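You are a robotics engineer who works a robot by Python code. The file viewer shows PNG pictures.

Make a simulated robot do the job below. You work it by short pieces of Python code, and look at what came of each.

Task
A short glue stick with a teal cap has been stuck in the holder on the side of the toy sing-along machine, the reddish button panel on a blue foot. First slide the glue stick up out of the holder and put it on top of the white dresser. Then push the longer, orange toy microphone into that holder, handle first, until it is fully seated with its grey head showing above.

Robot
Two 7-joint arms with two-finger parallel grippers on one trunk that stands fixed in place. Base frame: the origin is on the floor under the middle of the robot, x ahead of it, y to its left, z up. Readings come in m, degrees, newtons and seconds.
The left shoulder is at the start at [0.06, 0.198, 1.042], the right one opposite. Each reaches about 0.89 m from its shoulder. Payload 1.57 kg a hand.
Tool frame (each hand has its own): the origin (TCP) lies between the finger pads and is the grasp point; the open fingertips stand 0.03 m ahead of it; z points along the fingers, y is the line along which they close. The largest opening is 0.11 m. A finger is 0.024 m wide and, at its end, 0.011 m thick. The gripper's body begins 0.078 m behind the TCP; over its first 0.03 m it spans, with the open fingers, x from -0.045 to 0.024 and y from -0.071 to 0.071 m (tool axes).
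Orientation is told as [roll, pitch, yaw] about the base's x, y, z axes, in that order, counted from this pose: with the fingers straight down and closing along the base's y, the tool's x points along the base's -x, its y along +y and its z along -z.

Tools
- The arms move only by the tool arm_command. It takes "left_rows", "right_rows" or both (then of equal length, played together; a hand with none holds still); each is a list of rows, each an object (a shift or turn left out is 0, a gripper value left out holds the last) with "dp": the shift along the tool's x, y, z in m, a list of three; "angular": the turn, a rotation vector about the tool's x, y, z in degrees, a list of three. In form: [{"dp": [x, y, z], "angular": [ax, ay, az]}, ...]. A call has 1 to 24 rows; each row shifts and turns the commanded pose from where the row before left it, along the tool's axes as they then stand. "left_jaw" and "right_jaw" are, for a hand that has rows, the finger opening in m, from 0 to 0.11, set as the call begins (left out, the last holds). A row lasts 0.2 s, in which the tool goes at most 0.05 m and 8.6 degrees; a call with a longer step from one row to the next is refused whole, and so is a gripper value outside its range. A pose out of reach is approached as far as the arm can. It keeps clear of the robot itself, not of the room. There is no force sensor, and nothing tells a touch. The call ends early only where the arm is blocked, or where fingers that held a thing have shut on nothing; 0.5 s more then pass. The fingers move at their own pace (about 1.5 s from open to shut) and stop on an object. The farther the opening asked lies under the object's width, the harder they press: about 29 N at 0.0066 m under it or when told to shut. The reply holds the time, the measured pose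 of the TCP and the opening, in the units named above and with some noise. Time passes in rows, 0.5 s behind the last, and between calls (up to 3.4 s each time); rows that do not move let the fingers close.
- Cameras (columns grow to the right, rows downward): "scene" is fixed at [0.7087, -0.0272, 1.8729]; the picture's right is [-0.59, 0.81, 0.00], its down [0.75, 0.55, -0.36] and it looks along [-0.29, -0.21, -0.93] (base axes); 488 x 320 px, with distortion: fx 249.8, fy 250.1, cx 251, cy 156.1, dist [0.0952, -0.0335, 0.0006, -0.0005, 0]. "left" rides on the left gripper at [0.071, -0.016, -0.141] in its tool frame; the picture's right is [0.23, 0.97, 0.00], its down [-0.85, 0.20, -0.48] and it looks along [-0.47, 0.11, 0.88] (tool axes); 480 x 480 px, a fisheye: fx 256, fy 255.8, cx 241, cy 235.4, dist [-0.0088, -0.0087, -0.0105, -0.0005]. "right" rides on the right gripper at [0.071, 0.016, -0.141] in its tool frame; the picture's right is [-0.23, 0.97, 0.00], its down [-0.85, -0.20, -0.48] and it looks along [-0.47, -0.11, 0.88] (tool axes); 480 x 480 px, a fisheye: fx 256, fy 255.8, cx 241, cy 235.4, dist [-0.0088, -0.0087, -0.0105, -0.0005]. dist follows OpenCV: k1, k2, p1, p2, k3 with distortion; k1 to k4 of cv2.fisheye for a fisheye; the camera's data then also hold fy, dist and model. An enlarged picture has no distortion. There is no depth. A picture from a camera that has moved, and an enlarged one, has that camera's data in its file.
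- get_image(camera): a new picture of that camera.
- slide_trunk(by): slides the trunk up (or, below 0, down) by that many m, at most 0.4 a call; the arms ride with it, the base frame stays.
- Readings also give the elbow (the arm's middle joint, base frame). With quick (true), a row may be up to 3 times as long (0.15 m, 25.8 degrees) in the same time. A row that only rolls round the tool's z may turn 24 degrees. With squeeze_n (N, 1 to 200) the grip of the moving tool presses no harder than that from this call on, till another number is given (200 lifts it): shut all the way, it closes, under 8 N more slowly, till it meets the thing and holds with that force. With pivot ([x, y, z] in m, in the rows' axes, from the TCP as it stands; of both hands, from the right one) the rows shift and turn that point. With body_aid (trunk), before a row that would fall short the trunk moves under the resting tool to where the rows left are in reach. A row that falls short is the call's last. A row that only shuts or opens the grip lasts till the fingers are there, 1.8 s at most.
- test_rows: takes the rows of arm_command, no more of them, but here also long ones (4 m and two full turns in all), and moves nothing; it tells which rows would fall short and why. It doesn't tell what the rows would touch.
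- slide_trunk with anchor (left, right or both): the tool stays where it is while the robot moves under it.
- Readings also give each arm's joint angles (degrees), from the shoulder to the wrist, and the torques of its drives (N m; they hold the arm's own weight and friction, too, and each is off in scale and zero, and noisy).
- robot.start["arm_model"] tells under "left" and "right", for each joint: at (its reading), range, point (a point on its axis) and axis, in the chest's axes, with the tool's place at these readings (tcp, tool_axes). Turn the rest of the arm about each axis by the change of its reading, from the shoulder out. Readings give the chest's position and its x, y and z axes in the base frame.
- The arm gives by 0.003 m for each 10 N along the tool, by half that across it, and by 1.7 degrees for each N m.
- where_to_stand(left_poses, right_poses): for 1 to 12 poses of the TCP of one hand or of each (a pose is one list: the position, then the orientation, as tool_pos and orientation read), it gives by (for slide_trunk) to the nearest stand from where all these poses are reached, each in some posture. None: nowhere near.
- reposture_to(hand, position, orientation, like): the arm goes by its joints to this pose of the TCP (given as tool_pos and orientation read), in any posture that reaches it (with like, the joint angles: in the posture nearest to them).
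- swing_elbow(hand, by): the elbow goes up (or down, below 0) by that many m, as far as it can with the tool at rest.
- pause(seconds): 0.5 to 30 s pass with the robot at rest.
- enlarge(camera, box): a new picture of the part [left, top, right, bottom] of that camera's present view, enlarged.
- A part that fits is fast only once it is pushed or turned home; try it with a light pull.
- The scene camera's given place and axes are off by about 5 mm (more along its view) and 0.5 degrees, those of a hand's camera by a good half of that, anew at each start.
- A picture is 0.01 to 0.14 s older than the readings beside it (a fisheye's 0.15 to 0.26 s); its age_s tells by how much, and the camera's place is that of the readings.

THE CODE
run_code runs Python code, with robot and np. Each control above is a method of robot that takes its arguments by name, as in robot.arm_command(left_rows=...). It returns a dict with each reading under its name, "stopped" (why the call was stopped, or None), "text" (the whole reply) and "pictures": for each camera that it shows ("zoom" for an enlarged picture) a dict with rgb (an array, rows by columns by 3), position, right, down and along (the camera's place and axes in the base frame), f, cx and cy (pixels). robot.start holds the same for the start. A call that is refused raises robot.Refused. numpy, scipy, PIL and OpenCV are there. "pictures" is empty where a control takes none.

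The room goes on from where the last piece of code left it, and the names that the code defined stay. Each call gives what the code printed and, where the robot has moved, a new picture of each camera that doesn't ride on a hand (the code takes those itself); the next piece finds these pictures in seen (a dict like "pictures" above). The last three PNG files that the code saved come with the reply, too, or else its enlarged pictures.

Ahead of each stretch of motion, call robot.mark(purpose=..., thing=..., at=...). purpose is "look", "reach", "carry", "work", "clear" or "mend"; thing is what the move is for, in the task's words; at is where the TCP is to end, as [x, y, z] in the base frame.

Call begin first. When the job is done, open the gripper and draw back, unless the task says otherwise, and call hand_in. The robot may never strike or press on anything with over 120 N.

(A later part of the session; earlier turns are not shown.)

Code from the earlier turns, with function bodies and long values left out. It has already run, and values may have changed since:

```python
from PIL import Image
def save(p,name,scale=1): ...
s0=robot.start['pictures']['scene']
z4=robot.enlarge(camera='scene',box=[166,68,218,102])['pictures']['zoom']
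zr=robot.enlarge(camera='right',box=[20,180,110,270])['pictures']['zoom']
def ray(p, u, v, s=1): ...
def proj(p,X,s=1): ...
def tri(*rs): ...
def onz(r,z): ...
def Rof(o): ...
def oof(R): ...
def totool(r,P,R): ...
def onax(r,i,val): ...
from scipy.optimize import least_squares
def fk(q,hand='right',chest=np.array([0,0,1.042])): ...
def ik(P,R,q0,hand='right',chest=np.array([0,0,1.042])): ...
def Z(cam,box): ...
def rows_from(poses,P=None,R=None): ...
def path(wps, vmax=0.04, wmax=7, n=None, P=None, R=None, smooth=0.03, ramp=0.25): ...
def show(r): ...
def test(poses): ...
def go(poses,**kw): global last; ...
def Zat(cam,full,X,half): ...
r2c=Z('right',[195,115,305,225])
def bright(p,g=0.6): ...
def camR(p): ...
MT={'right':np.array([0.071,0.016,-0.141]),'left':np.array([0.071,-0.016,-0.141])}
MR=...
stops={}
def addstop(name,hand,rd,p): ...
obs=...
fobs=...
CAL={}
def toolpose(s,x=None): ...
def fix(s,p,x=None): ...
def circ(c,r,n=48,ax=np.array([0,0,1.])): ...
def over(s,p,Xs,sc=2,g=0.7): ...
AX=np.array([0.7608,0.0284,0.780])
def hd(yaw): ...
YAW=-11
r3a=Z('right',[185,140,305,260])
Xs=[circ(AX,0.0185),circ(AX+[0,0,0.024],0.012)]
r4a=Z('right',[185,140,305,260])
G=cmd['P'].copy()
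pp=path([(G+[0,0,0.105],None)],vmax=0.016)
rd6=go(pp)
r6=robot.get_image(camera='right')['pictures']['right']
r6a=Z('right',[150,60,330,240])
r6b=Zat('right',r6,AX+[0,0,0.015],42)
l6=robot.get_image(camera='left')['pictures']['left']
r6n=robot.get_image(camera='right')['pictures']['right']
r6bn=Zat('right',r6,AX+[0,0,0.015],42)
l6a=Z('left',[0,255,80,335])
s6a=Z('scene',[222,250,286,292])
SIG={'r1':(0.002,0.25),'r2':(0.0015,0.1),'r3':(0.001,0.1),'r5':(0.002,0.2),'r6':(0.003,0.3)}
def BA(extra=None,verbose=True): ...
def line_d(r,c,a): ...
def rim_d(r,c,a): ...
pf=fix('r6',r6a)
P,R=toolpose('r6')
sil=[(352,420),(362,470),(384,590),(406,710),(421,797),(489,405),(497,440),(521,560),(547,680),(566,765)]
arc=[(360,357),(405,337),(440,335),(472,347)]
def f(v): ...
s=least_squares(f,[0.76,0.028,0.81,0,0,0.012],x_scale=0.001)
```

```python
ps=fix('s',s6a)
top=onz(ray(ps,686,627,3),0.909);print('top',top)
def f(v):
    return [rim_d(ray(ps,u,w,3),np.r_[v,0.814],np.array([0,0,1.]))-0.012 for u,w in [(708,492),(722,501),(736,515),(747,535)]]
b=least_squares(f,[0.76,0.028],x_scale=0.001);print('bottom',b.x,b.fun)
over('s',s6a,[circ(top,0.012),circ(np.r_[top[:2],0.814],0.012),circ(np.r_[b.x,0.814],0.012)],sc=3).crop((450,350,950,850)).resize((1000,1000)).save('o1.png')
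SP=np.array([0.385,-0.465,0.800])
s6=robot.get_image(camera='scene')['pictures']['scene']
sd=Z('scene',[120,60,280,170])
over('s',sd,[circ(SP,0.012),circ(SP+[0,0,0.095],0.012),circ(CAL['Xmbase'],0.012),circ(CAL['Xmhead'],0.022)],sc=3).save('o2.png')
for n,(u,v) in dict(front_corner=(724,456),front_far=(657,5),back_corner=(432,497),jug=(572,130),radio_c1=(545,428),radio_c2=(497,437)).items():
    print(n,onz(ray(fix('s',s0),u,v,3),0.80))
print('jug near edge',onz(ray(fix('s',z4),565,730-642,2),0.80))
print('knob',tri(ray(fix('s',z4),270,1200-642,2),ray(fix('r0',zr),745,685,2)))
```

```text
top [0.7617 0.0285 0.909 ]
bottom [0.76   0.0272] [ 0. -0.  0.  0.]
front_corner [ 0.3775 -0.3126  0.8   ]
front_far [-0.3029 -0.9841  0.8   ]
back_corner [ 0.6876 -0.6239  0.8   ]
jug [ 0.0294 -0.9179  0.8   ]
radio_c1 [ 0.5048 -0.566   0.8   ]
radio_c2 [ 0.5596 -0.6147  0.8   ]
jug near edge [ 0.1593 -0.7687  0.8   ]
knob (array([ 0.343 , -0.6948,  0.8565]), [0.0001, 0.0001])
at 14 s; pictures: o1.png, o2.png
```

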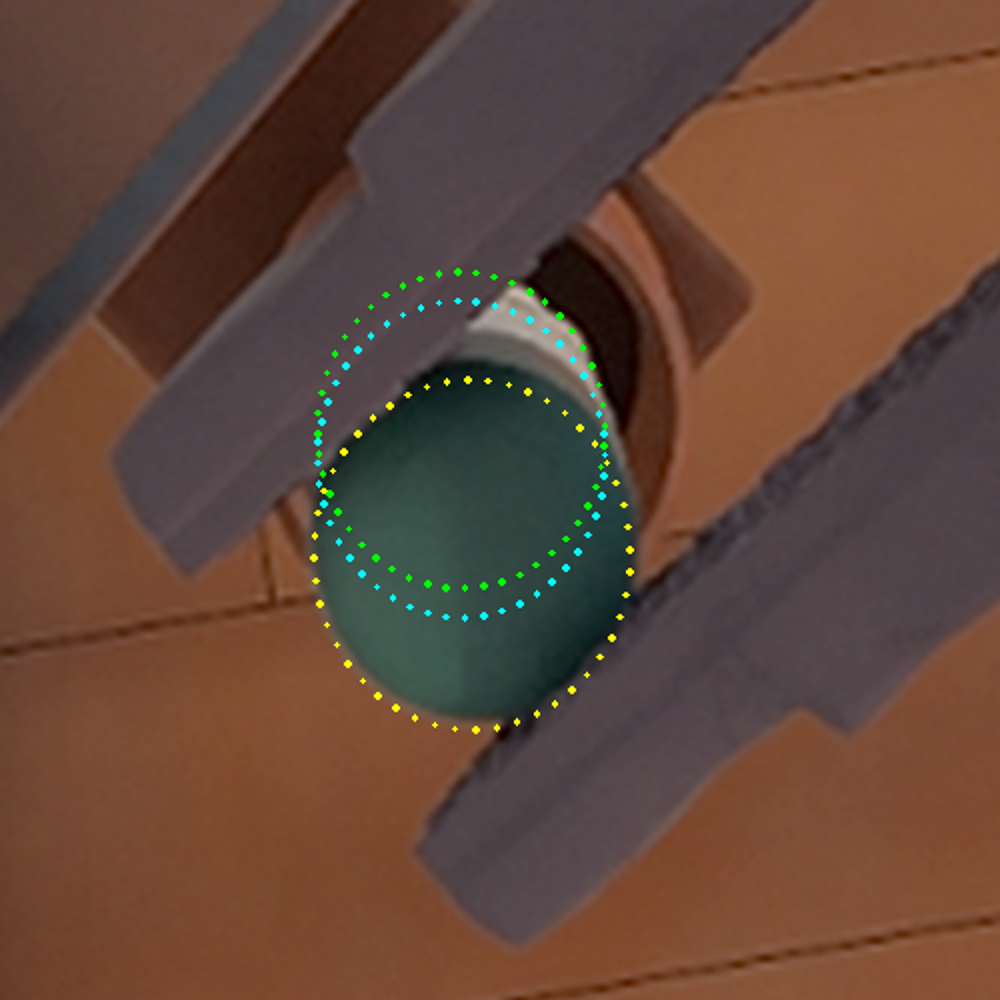

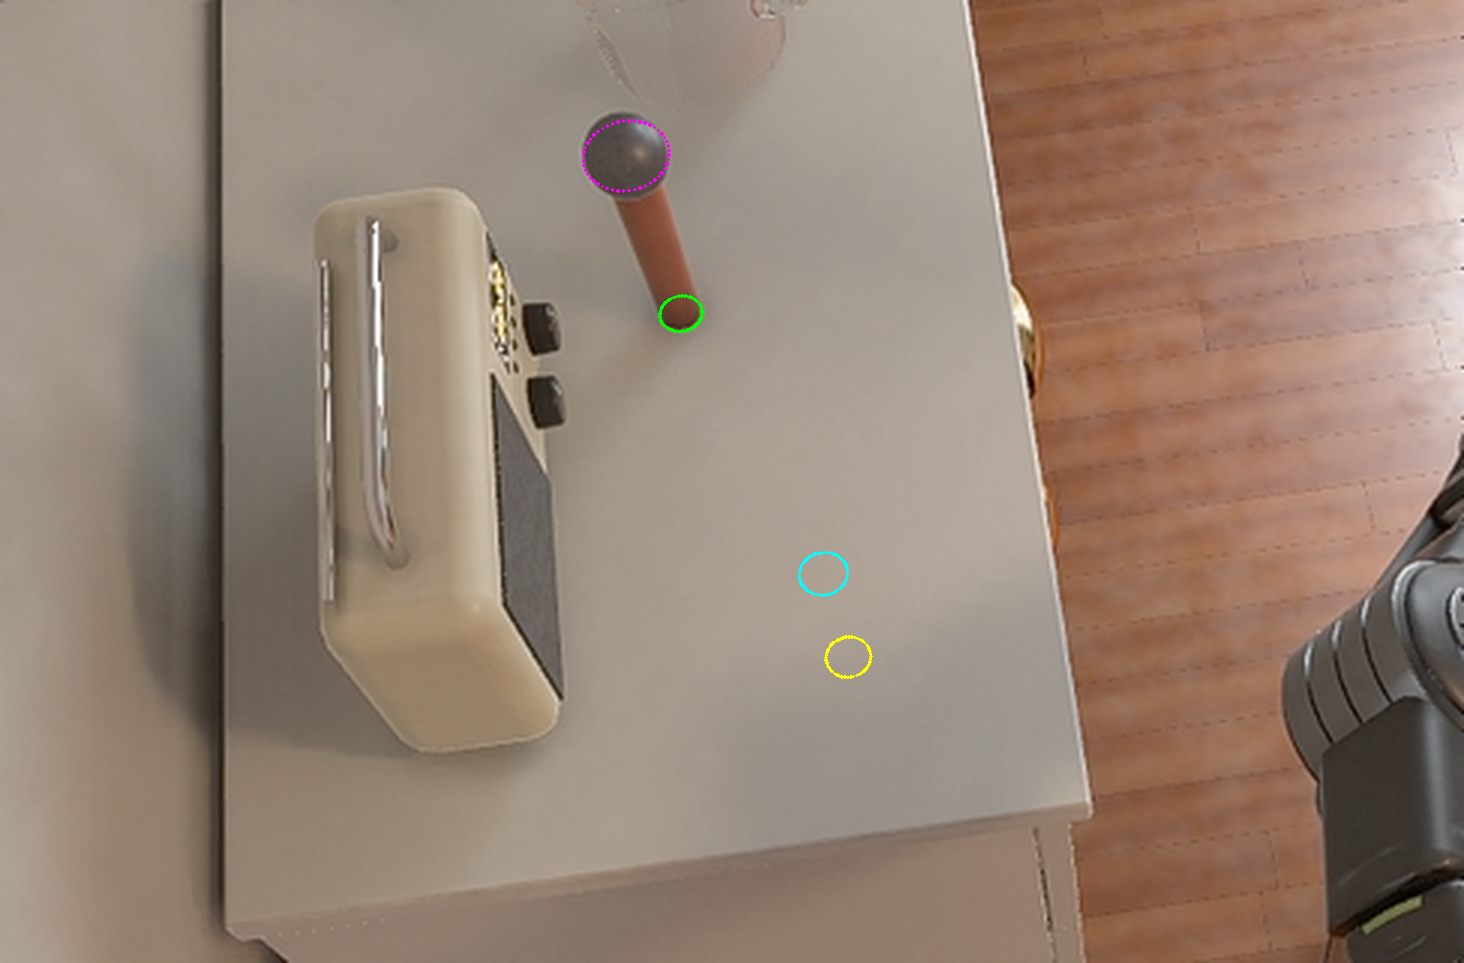

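```python
SP=np.array([0.405,-0.475,0.800]);YS=-38
TS=SP-0.013*hd(YS)+[0,0,0.099]
pp=path([([0.64,0.035,0.96],[0,-55,-11]),([0.50,-0.22,0.975],[0,-55,-22]),(TS+[0,0.01,0.06],[0,-55,YS]),(TS+[0,0,0.015],None)],vmax=0.042,smooth=0.05)
pp+=[pp[-1]]
t=robot.test_rows(right_rows=rows_from(pp)[:24])['text'];print(len(pp),t)
if len(pp)>24:
    pp=path([([0.64,0.035,0.96],[0,-55,-11]),([0.50,-0.22,0.975],[0,-55,-22]),(TS+[0,0.01,0.06],[0,-55,YS]),(TS+[0,0,0.015],None)],n=23,smooth=0.05);pp+=[pp[-1]]
if 'every row' in t:
    robot.mark(purpose='carry',thing='glue stick',at=TS.tolist())
    rd7=go(pp)
    r7=robot.get_image(camera='right')['pictures']['right'];addstop('r7','right',rd7,r7)
    r7a=Z('right',[150,60,330,240]);s7a=Zat('scene',s0,SP+[0,0,0.05],25)
    save(bright(r7),'r.png',2);save(bright(r7a),'ra.png',2);save(bright(s7a),'sa.png',3)
```

```text
24 every row is in reach
t 18.5 stopped stopped in row 21 (right hand): the held thing left the tool; the commanded pose is now the measured one
 pos [0.3957, -0.4613, 0.9377] ori [0.5, -55.0, -37.9] open 0.0001
 cmd [ 0.3948 -0.467   0.914 ] [ -0. -55. -38.]
 q [12.7, -36.2, -2.4, 132.2, -61.0, 33.9, 50.6] tau [-0.33, -1.39, 3.61, -6.83, -0.64, -0.68, -0.04] chest [0.0007, -0.0011, 0.8418]
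t: 18.5
left_tool_pos: [0.5597, 0.3243, 0.802]
left_orientation: [-0.1, 0.1, 0.0]
left_opening: 0.11
left_joint angles: [-17.7, 28.9, -34.6, 75.2, -3.7, 75.8, -12.0]
left_joint torques: [-4.96, -11.51, 0.88, -7.53, -0.1, 0.08, 0.09]
left_elbow: [0.2318, 0.2551, 1.0933]
right_tool_pos: [0.3957, -0.4613, 0.9377]
right_orientation: [0.5, -55.0, -37.9]
right_opening: 0.0001
right_joint angles: [12.7, -36.2, -2.4, 132.2, -61.0, 33.9, 50.6]
right_joint torques: [-0.33, -1.39, 3.61, -6.83, -0.64, -0.68, -0.04]
right_elbow: [-0.0927, -0.2596, 1.1067]
right joints allow a turn about the tool's z of: [230.0, -230.0]
trunk travel left (down, up): [-0.29, 0.3]
chest position: [0.0007, -0.0011, 0.8418]
chest axes: [[1.0, 0.0, -0.001], [0.0, 1.0, 0.0002], [0.001, -0.0002, 1.0]]
stopped in row 21 (right hand): the held thing left the tool; the commanded pose is now the measured one
r7 [ 0.3957 -0.4613  0.9377] [ 0.3933 -0.462   0.9385]
at 19 s; pictures: scene, r.png, ra.png, sa.png
```

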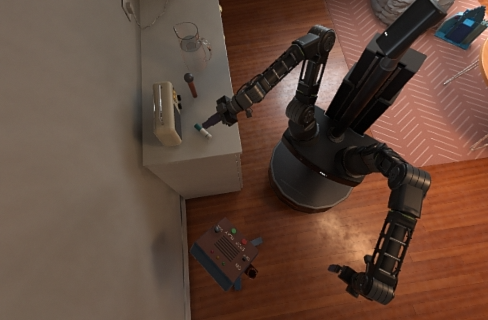

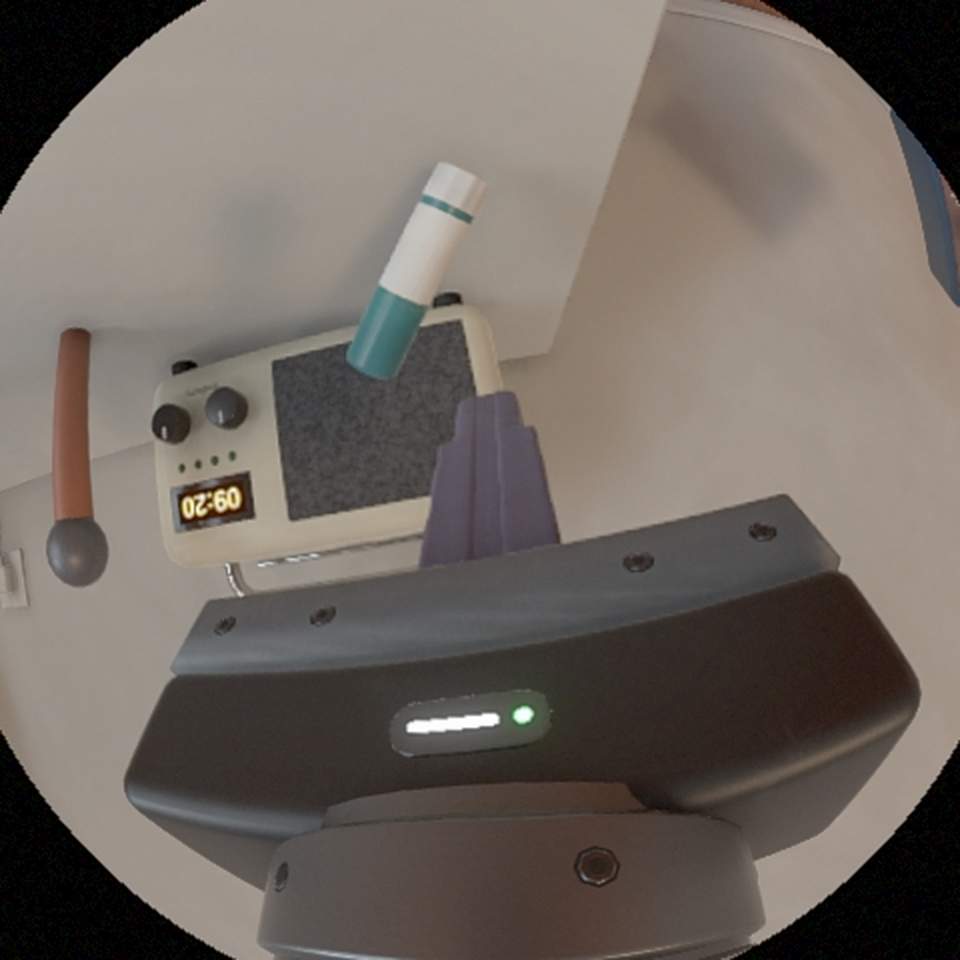

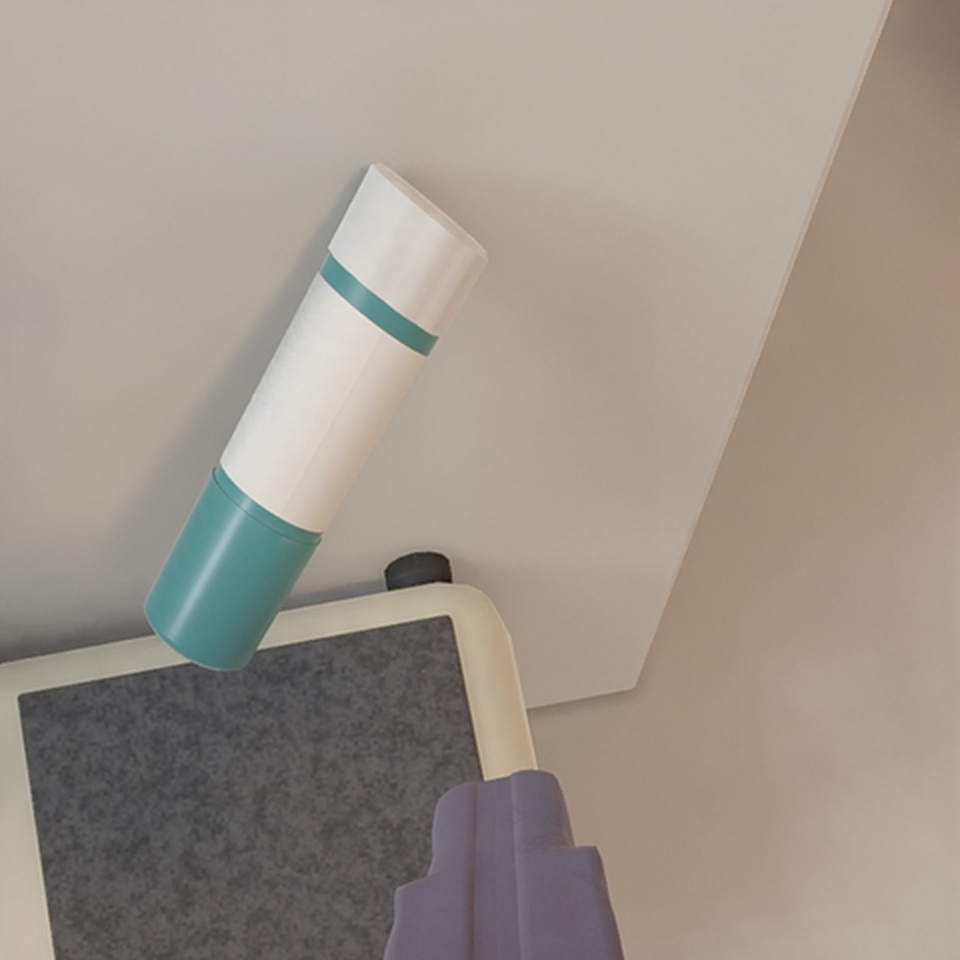

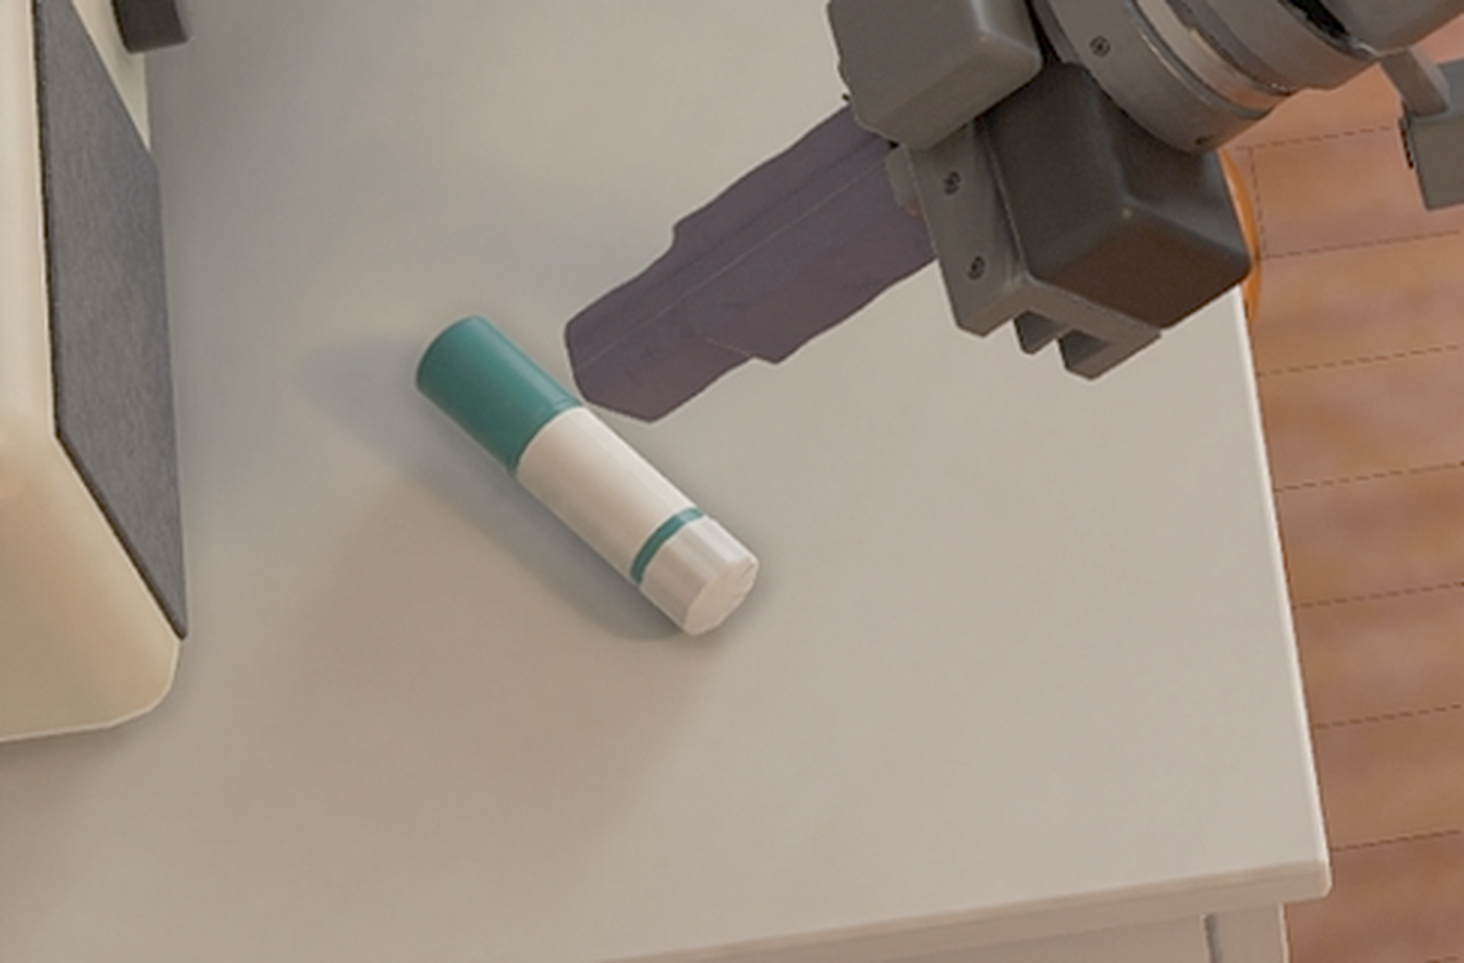

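```python
s8=robot.get_image(camera='scene')['pictures']['scene']
r8=robot.get_image(camera='right')['pictures']['right']
s8a=Z('scene',[150,95,260,167])
print(r7['position'],r8['position'])
save(bright(r8),'r.png',2);save(bright(s8a),'sa.png',3)
```

```text
[ 0.2815 -0.3519  0.96  ] [ 0.2822 -0.3508  0.9604]
at 19 s; pictures: r.png, sa.png
```

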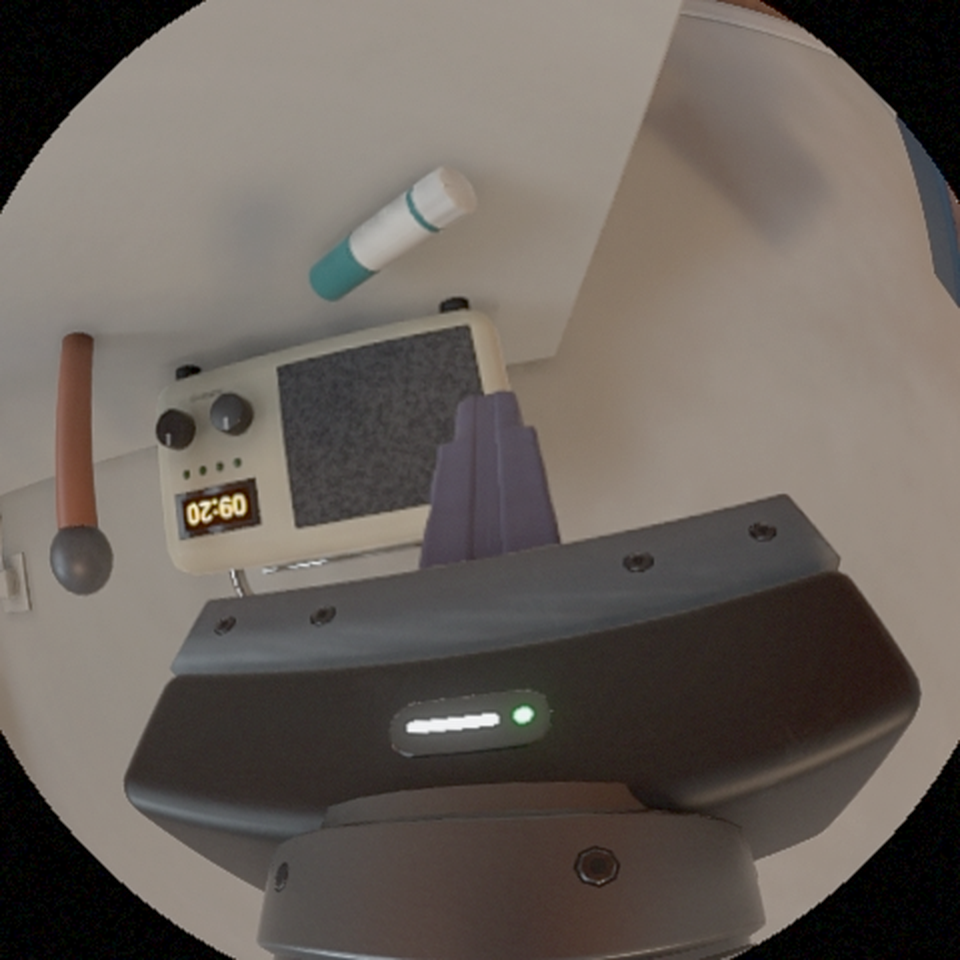

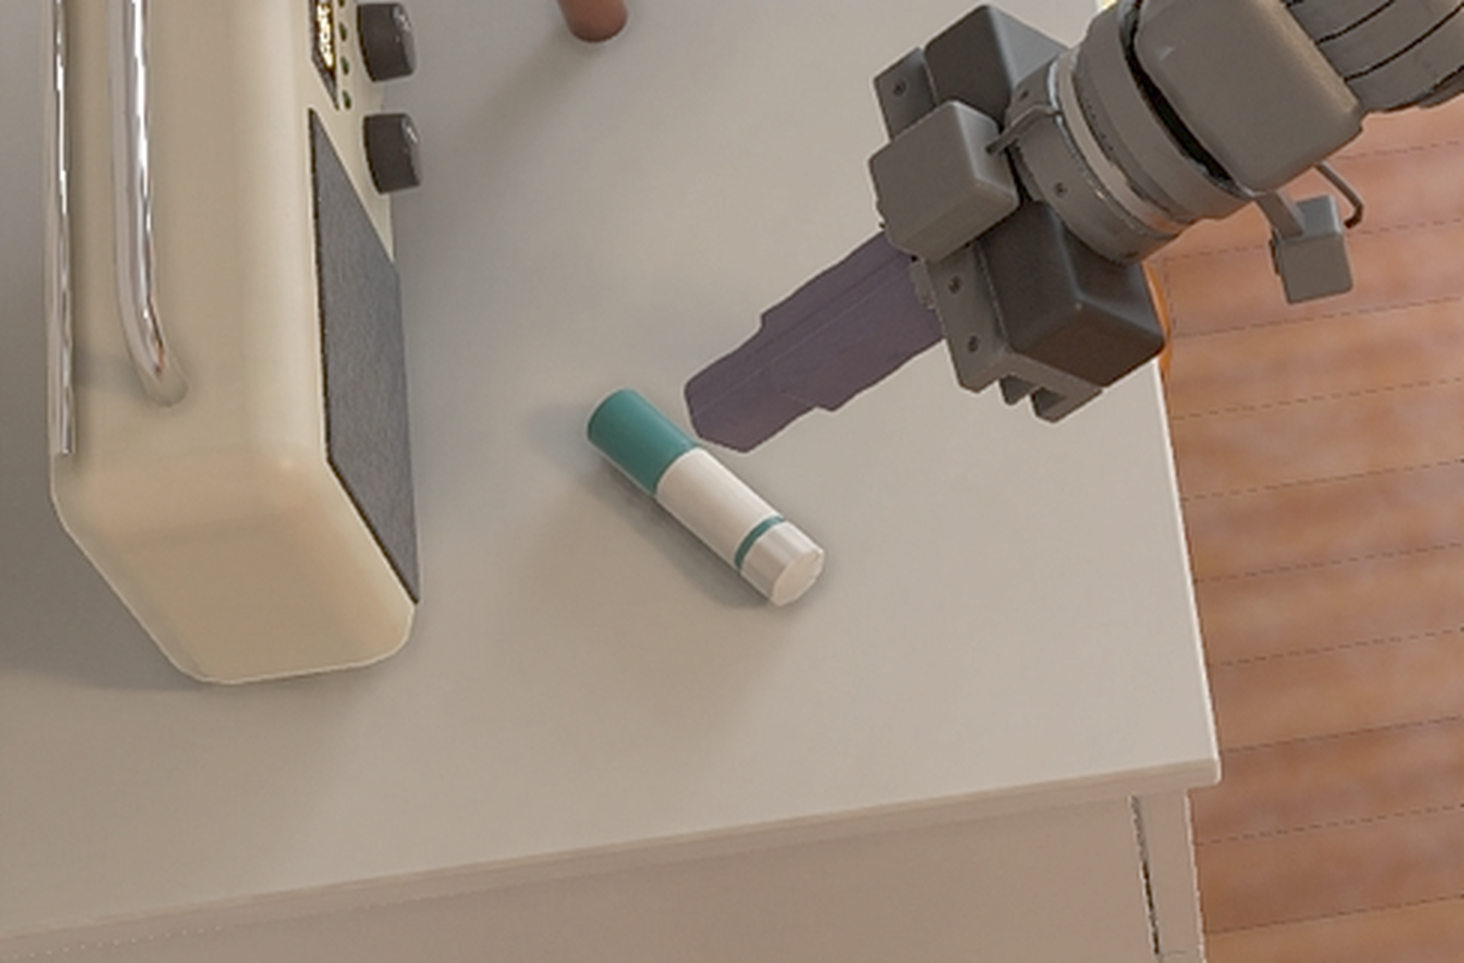

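```python
for i in range(15,23): print(i+1,pp[i][0],oof(pp[i][1]).round(1))
R8=camR(r8)@MR['right'].T;P8=r8['position']-R8@MT['right'];print(P8,oof(R8))
stops['r8']=dict(hand='right',P=(P8*2+stops['r7']['P'])/3,R=R8,open=0.0001);SIG['r8']=(0.001,0.1)
r8m=Z('right',[0,155,150,305]);r8s=Z('right',[145,65,255,175]);r8d=Z('right',[200,120,300,220])
s8m=Z('scene',[160,66,224,108])
save(bright(r8m),'ra.png',2);save(bright(s8m),'sa.png',3)
Image.fromarray(np.hstack([bright(r8s)['rgb'],bright(r8d)['rgb']])).resize((1920,960),Image.LANCZOS).save('rb.png')
print(r8m['position'])
```

```text
16 [ 0.4452 -0.3434  0.9667] [  0.  -55.  -30.3]
17 [ 0.4284 -0.3812  0.9641] [  0.  -55.  -32.9]
18 [ 0.4126 -0.4168  0.9614] [ -0.  -55.  -35.3]
19 [ 0.4026 -0.441   0.9523] [  0.  -55.  -36.8]
20 [ 0.396  -0.4579  0.9428] [  0.  -55.  -37.8]
21 [ 0.3948 -0.4639  0.928 ] [ -0. -55. -38.]
22 [ 0.3948 -0.4662  0.9175] [ -0. -55. -38.]
23 [ 0.3948 -0.467   0.914 ] [ -0. -55. -38.]
[ 0.3939 -0.4609  0.9389] [  0.2209 -54.8858 -37.849 ]
[ 0.2822 -0.3508  0.9604]
at 19 s; pictures: ra.png, sa.png, rb.png
```

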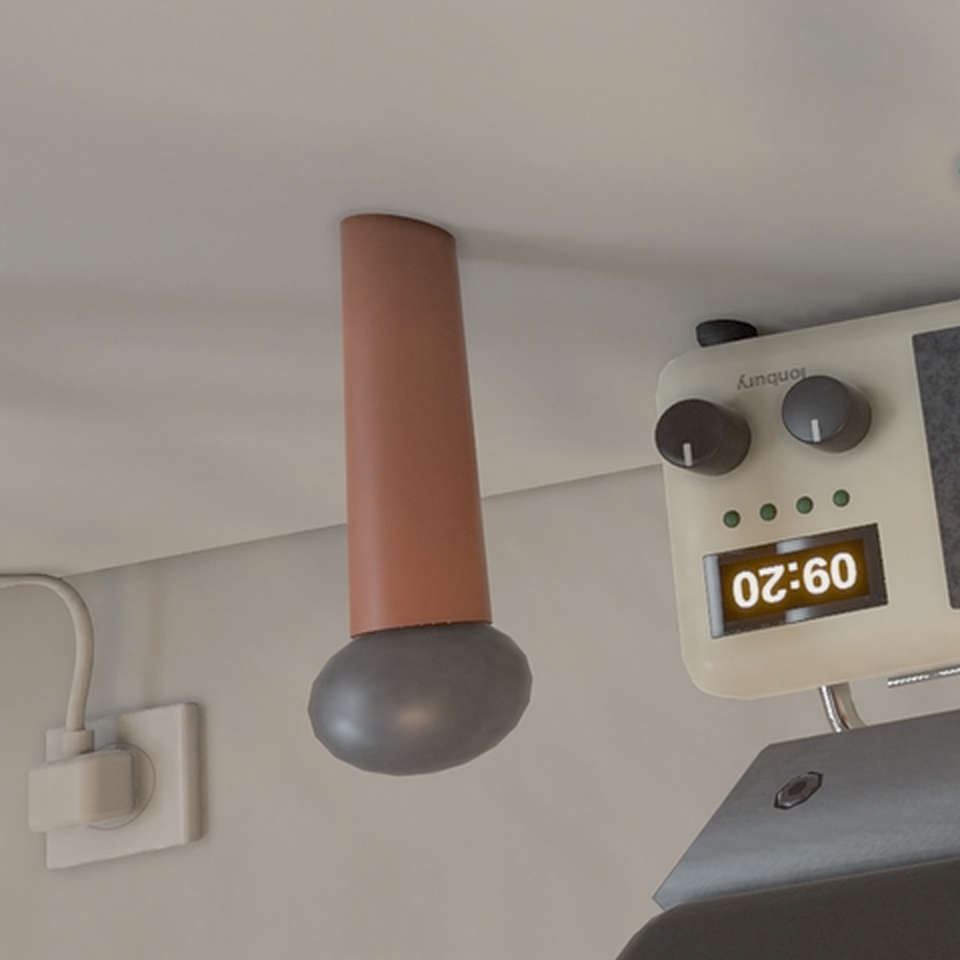

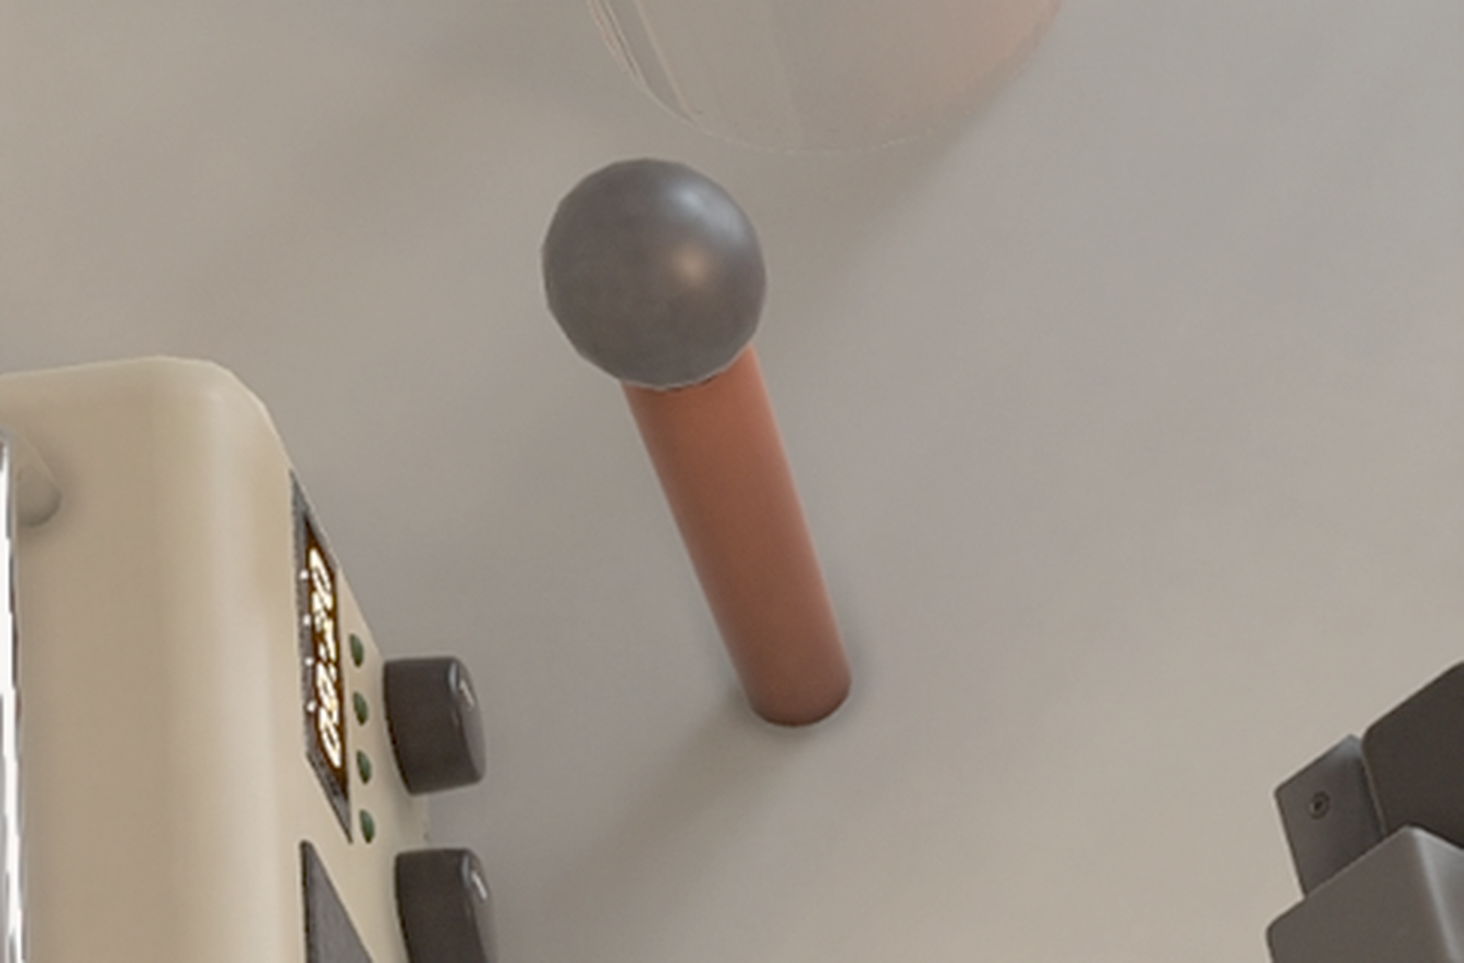

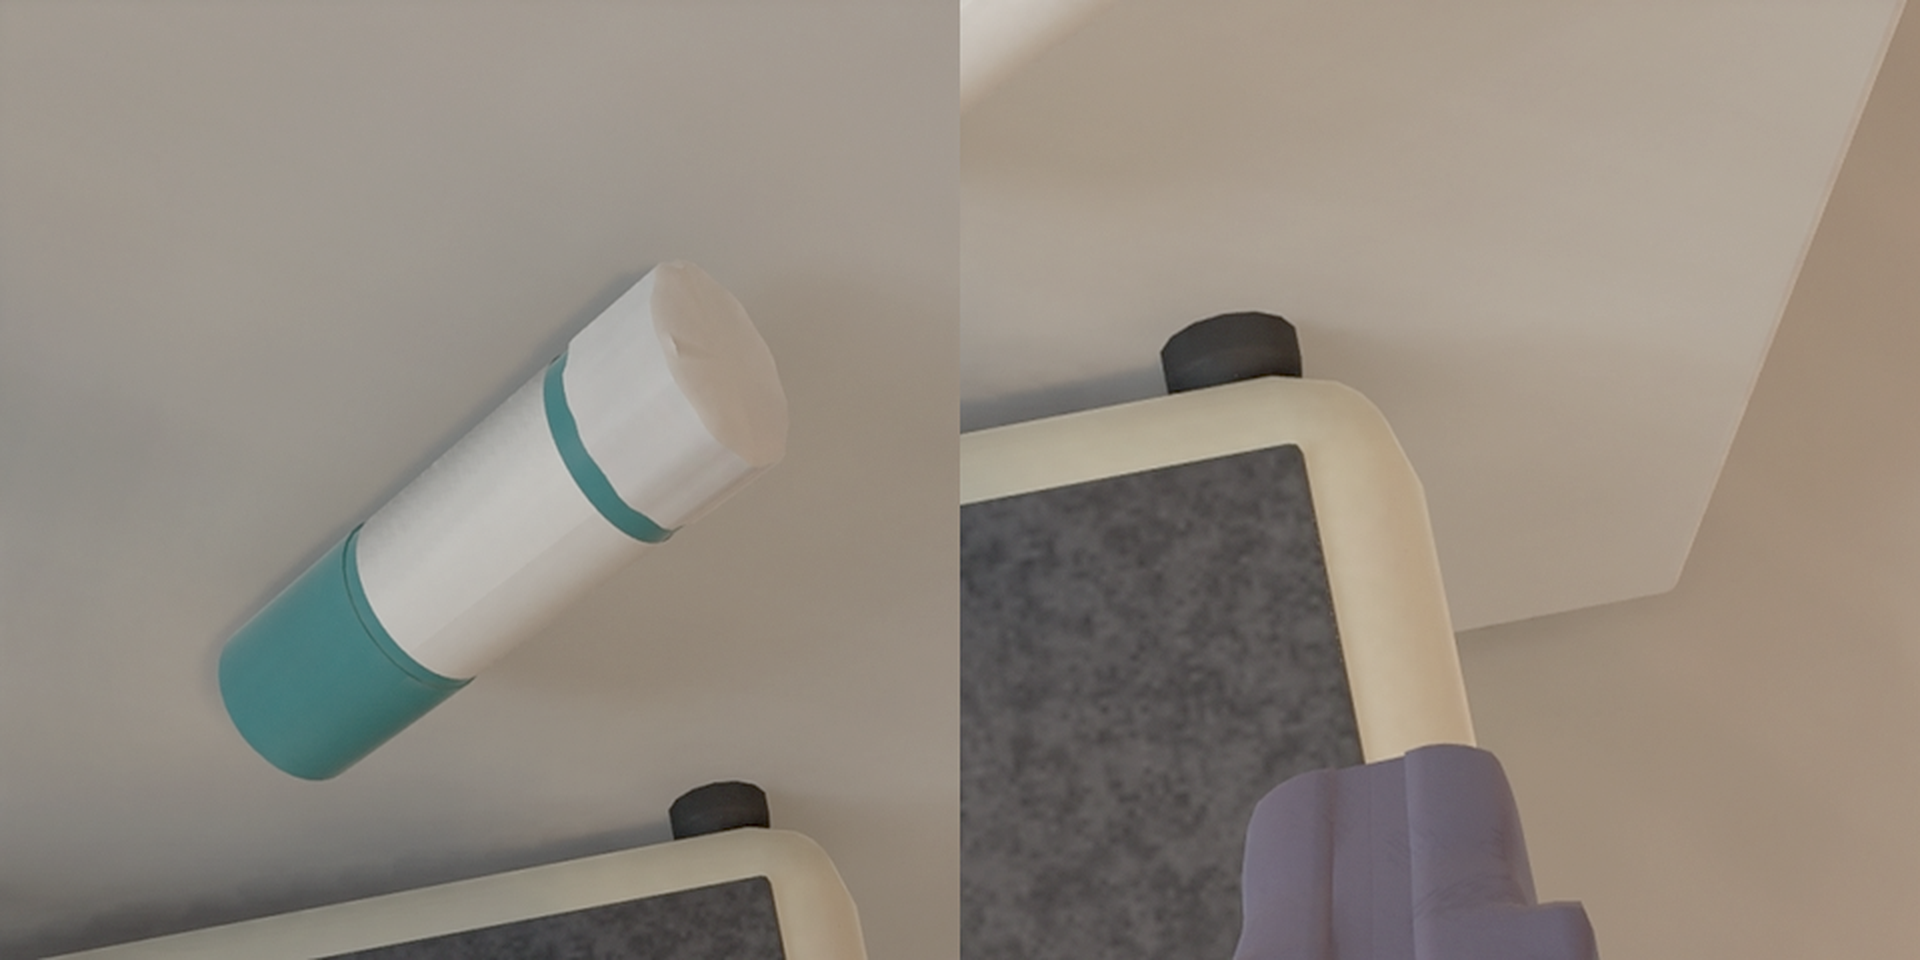

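```python
obs['mhead']=[('s',s8m,654,273,3,2),('r0',zr,372,613,2,3),('r8',r8m,425,697,2,3)]
obs['mbase']=[('s',s8m,798,684,3,4),('r0',zr,781,374,2,6),('r8',r8m,398,234,2,4)]
for i,(a,b,c) in enumerate(zip([(356,650),(360,708),(364,767),(367,826)],[(669,791),(722,813),(775,835),(827,856)],[(731,519),(768,512),(804,505),(841,498)])):
    obs['rl%d'%i]=[('s',s8m,*a,3,2),('r0',zr,*b,2,2),('r8',r8m,*c,2,2)]
obs['dback']+=[('r8',r8d,1675-960,590,2,4)]
obs['gbase']=[('s',s8a,798,577,3,3),('r8',r8s,719,364,2,4)]
obs['grill']=[('s',s8a,417,602,3,3),('r8',r8d,1299-960,444,2,3)]
BA(verbose=['rim','mhead','mbase','dcorner','dback','gbase','grill','rl0'])
gb=CAL['Xgbase']
# stick axis
def f(v):
    a=np.array([np.cos(v[0]),np.sin(v[0]),v[1]]);a/=np.linalg.norm(a);c=gb+[v[2],0,v[3]]
    return [(line_d(ray(fix('r8',r8s),u,w,2),c,a)-0.012)*1e3 for u,w in [(610,306),(545,370),(240,626),(340,540),(720,497),(600,583),(460,692),(345,771)]]+[(line_d(ray(fix('s',s8a),u,w,3),c,a)-0.012)*1e3 for u,w in [(640,396),(695,444),(780,516),(595,445),(652,493),(738,568)]]
s=least_squares(f,[-1.7,0,0,0]);print('stick yaw',np.degrees(s.x[0]),s.x,s.fun.round(1));gyaw=np.degrees(s.x[0])
# mic profile
mb=CAL['Xmbase'];mh=CAL['Xmhead'];pf=fix('r8',r8m)
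def zr_(r,c):
    o,d=r;t=((c-o)[:2]@d[:2])/(d[:2]@d[:2]);X=o+t*d;return X[2],np.linalg.norm((X-c)[:2])
for a,b in (((341,230),(455,240)),((346,430),(473,430)),((351,632),(491,618))):
    print([np.round(zr_(ray(pf,*q,2),mb),4) for q in (a,b)])
for q in ((308,708),(531,682),(410,775),(500,630)):
    o,d=ray(pf,*q,2);print('head r',np.linalg.norm(np.cross(mh-o,d)))
```

```text
res gbase s [-0.8 -3.8]
scene [-0.001   0.0056  0.005 ] [0.24 0.21 0.03] [0.0036 0.0037 0.0026]
left [-0.0006 -0.0027  0.004 ] [-0.01  0.01  0.08] [0.0008 0.0009 0.0014]
right [ 0.0017 -0.0056 -0.004 ] [0.13 0.15 0.09] [0.0007 0.0005 0.001 ]
l0 [-0.0001 -0.0003  0.0004] [-0.01 -0.02 -0.04] [0.0006 0.0007 0.0007]
r0 [-0.0003 -0.0001  0.    ] [-0.    0.02 -0.01] [0.0007 0.0007 0.0007]
r1 [ 0.0001  0.0009 -0.0011] [-0.01  0.05  0.01] [0.0012 0.0009 0.0011]
r2 [-0.0013  0.      0.0014] [-0.04 -0.01  0.01] [0.0011 0.0006 0.0008]
r3 [ 0.0002 -0.0002  0.0005] [-0. -0. -0.] [0.001  0.0006 0.0007]
r4 [-0.0001  0.0001 -0.0004] [0. 0. 0.] [0.0007 0.0005 0.0006]
r6 [-0.001  -0.0018 -0.0029] [ 0.03 -0.03 -0.13] [0.0014 0.0009 0.001 ]
l6 [ 0.0004  0.0002 -0.0002] [0.01 0.01 0.04] [0.0007 0.0007 0.0007]
r8 [ 0.0009  0.0002 -0.0002] [ 0.01 -0.02  0.01] [0.001  0.0009 0.0009]
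Xrim [0.7589 0.0289 0.7808] [0.0014 0.0007 0.0009]
Xmhead [ 0.2721 -0.6797  0.9387] [0.0011 0.002  0.0016]
Xmbase [ 0.272  -0.6796  0.7998] [0.0013 0.002  0.002 ]
Xdcorner [ 0.3758 -0.3103  0.7996] [0.0023 0.0018 0.0032]
Xdback [ 0.6939 -0.6252  0.7989] [0.002  0.0021 0.0017]
Xrl0 [ 0.3541 -0.7031  0.8874] [0.0012 0.0018 0.0015]
Xgbase [ 0.4103 -0.4653  0.8199] [0.0019 0.0015 0.0022]
Xgrill [ 0.5009 -0.5561  0.8289] [0.0016 0.0014 0.0015]
cost 29.949306560878853
stick yaw -96.15869444050702 [-1.6783 -0.0249  0.0018 -0.0016] [ 0.3 -0.3  0.6  0.5 -0.  -0.1  0.8  0.4 -0.3 -0.5 -0.4 -0.2 -0.5 -0.4]
[array([0.8021, 0.0117]), array([0.8001, 0.0118])]
[array([0.8624, 0.0126]), array([0.8615, 0.0129])]
[array([0.9191, 0.0134]), array([0.919, 0.014])]
head r 0.021553516561157143
head r 0.0214858093243912
head r 0.02134282905767381
head r 0.02216622023623071
at 19 s; pictures: none, as the robot has not moved
```

```python
rd9=robot.pause(seconds=1.0);show(rd9)
r9=robot.get_image(camera='right')['pictures']['right'];addstop('r9','right',rd9,r9)
s9a=Z('scene',[150,95,260,167]);r9s=Z('right',[145,65,255,175]);r9m=Z('right',[0,155,150,305])
s9b=Z('scene',[178,114,230,148])
Image.fromarray(np.vstack([np.hstack([bright(s8a)['rgb'],bright(s9a)['rgb']])])).resize((1952,642),Image.LANCZOS).save('sa.png')
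Image.fromarray(np.hstack([bright(r9s)['rgb'],bright(r9m)['rgb']])).resize((1920,960),Image.LANCZOS).save('rb.png')
save(bright(s9b),'sb.png',2)
```

```text
t 19.7 stopped None
 pos [0.3961, -0.4614, 0.9377] ori [0.3, -55.0, -37.9] open 0.0001
 cmd [ 0.3948 -0.467   0.914 ] [ -0. -55. -38.]
 q [12.8, -36.1, -2.2, 132.2, -61.1, 34.0, 50.8] tau [-0.8, -1.78, 3.21, -6.97, -0.56, -0.62, -0.08] chest [0.0007, -0.001, 0.8418]
r9 [ 0.3961 -0.4614  0.9377] [ 0.3941 -0.4608  0.939 ]
at 20 s; pictures: scene, sa.png, rb.png, sb.png
```

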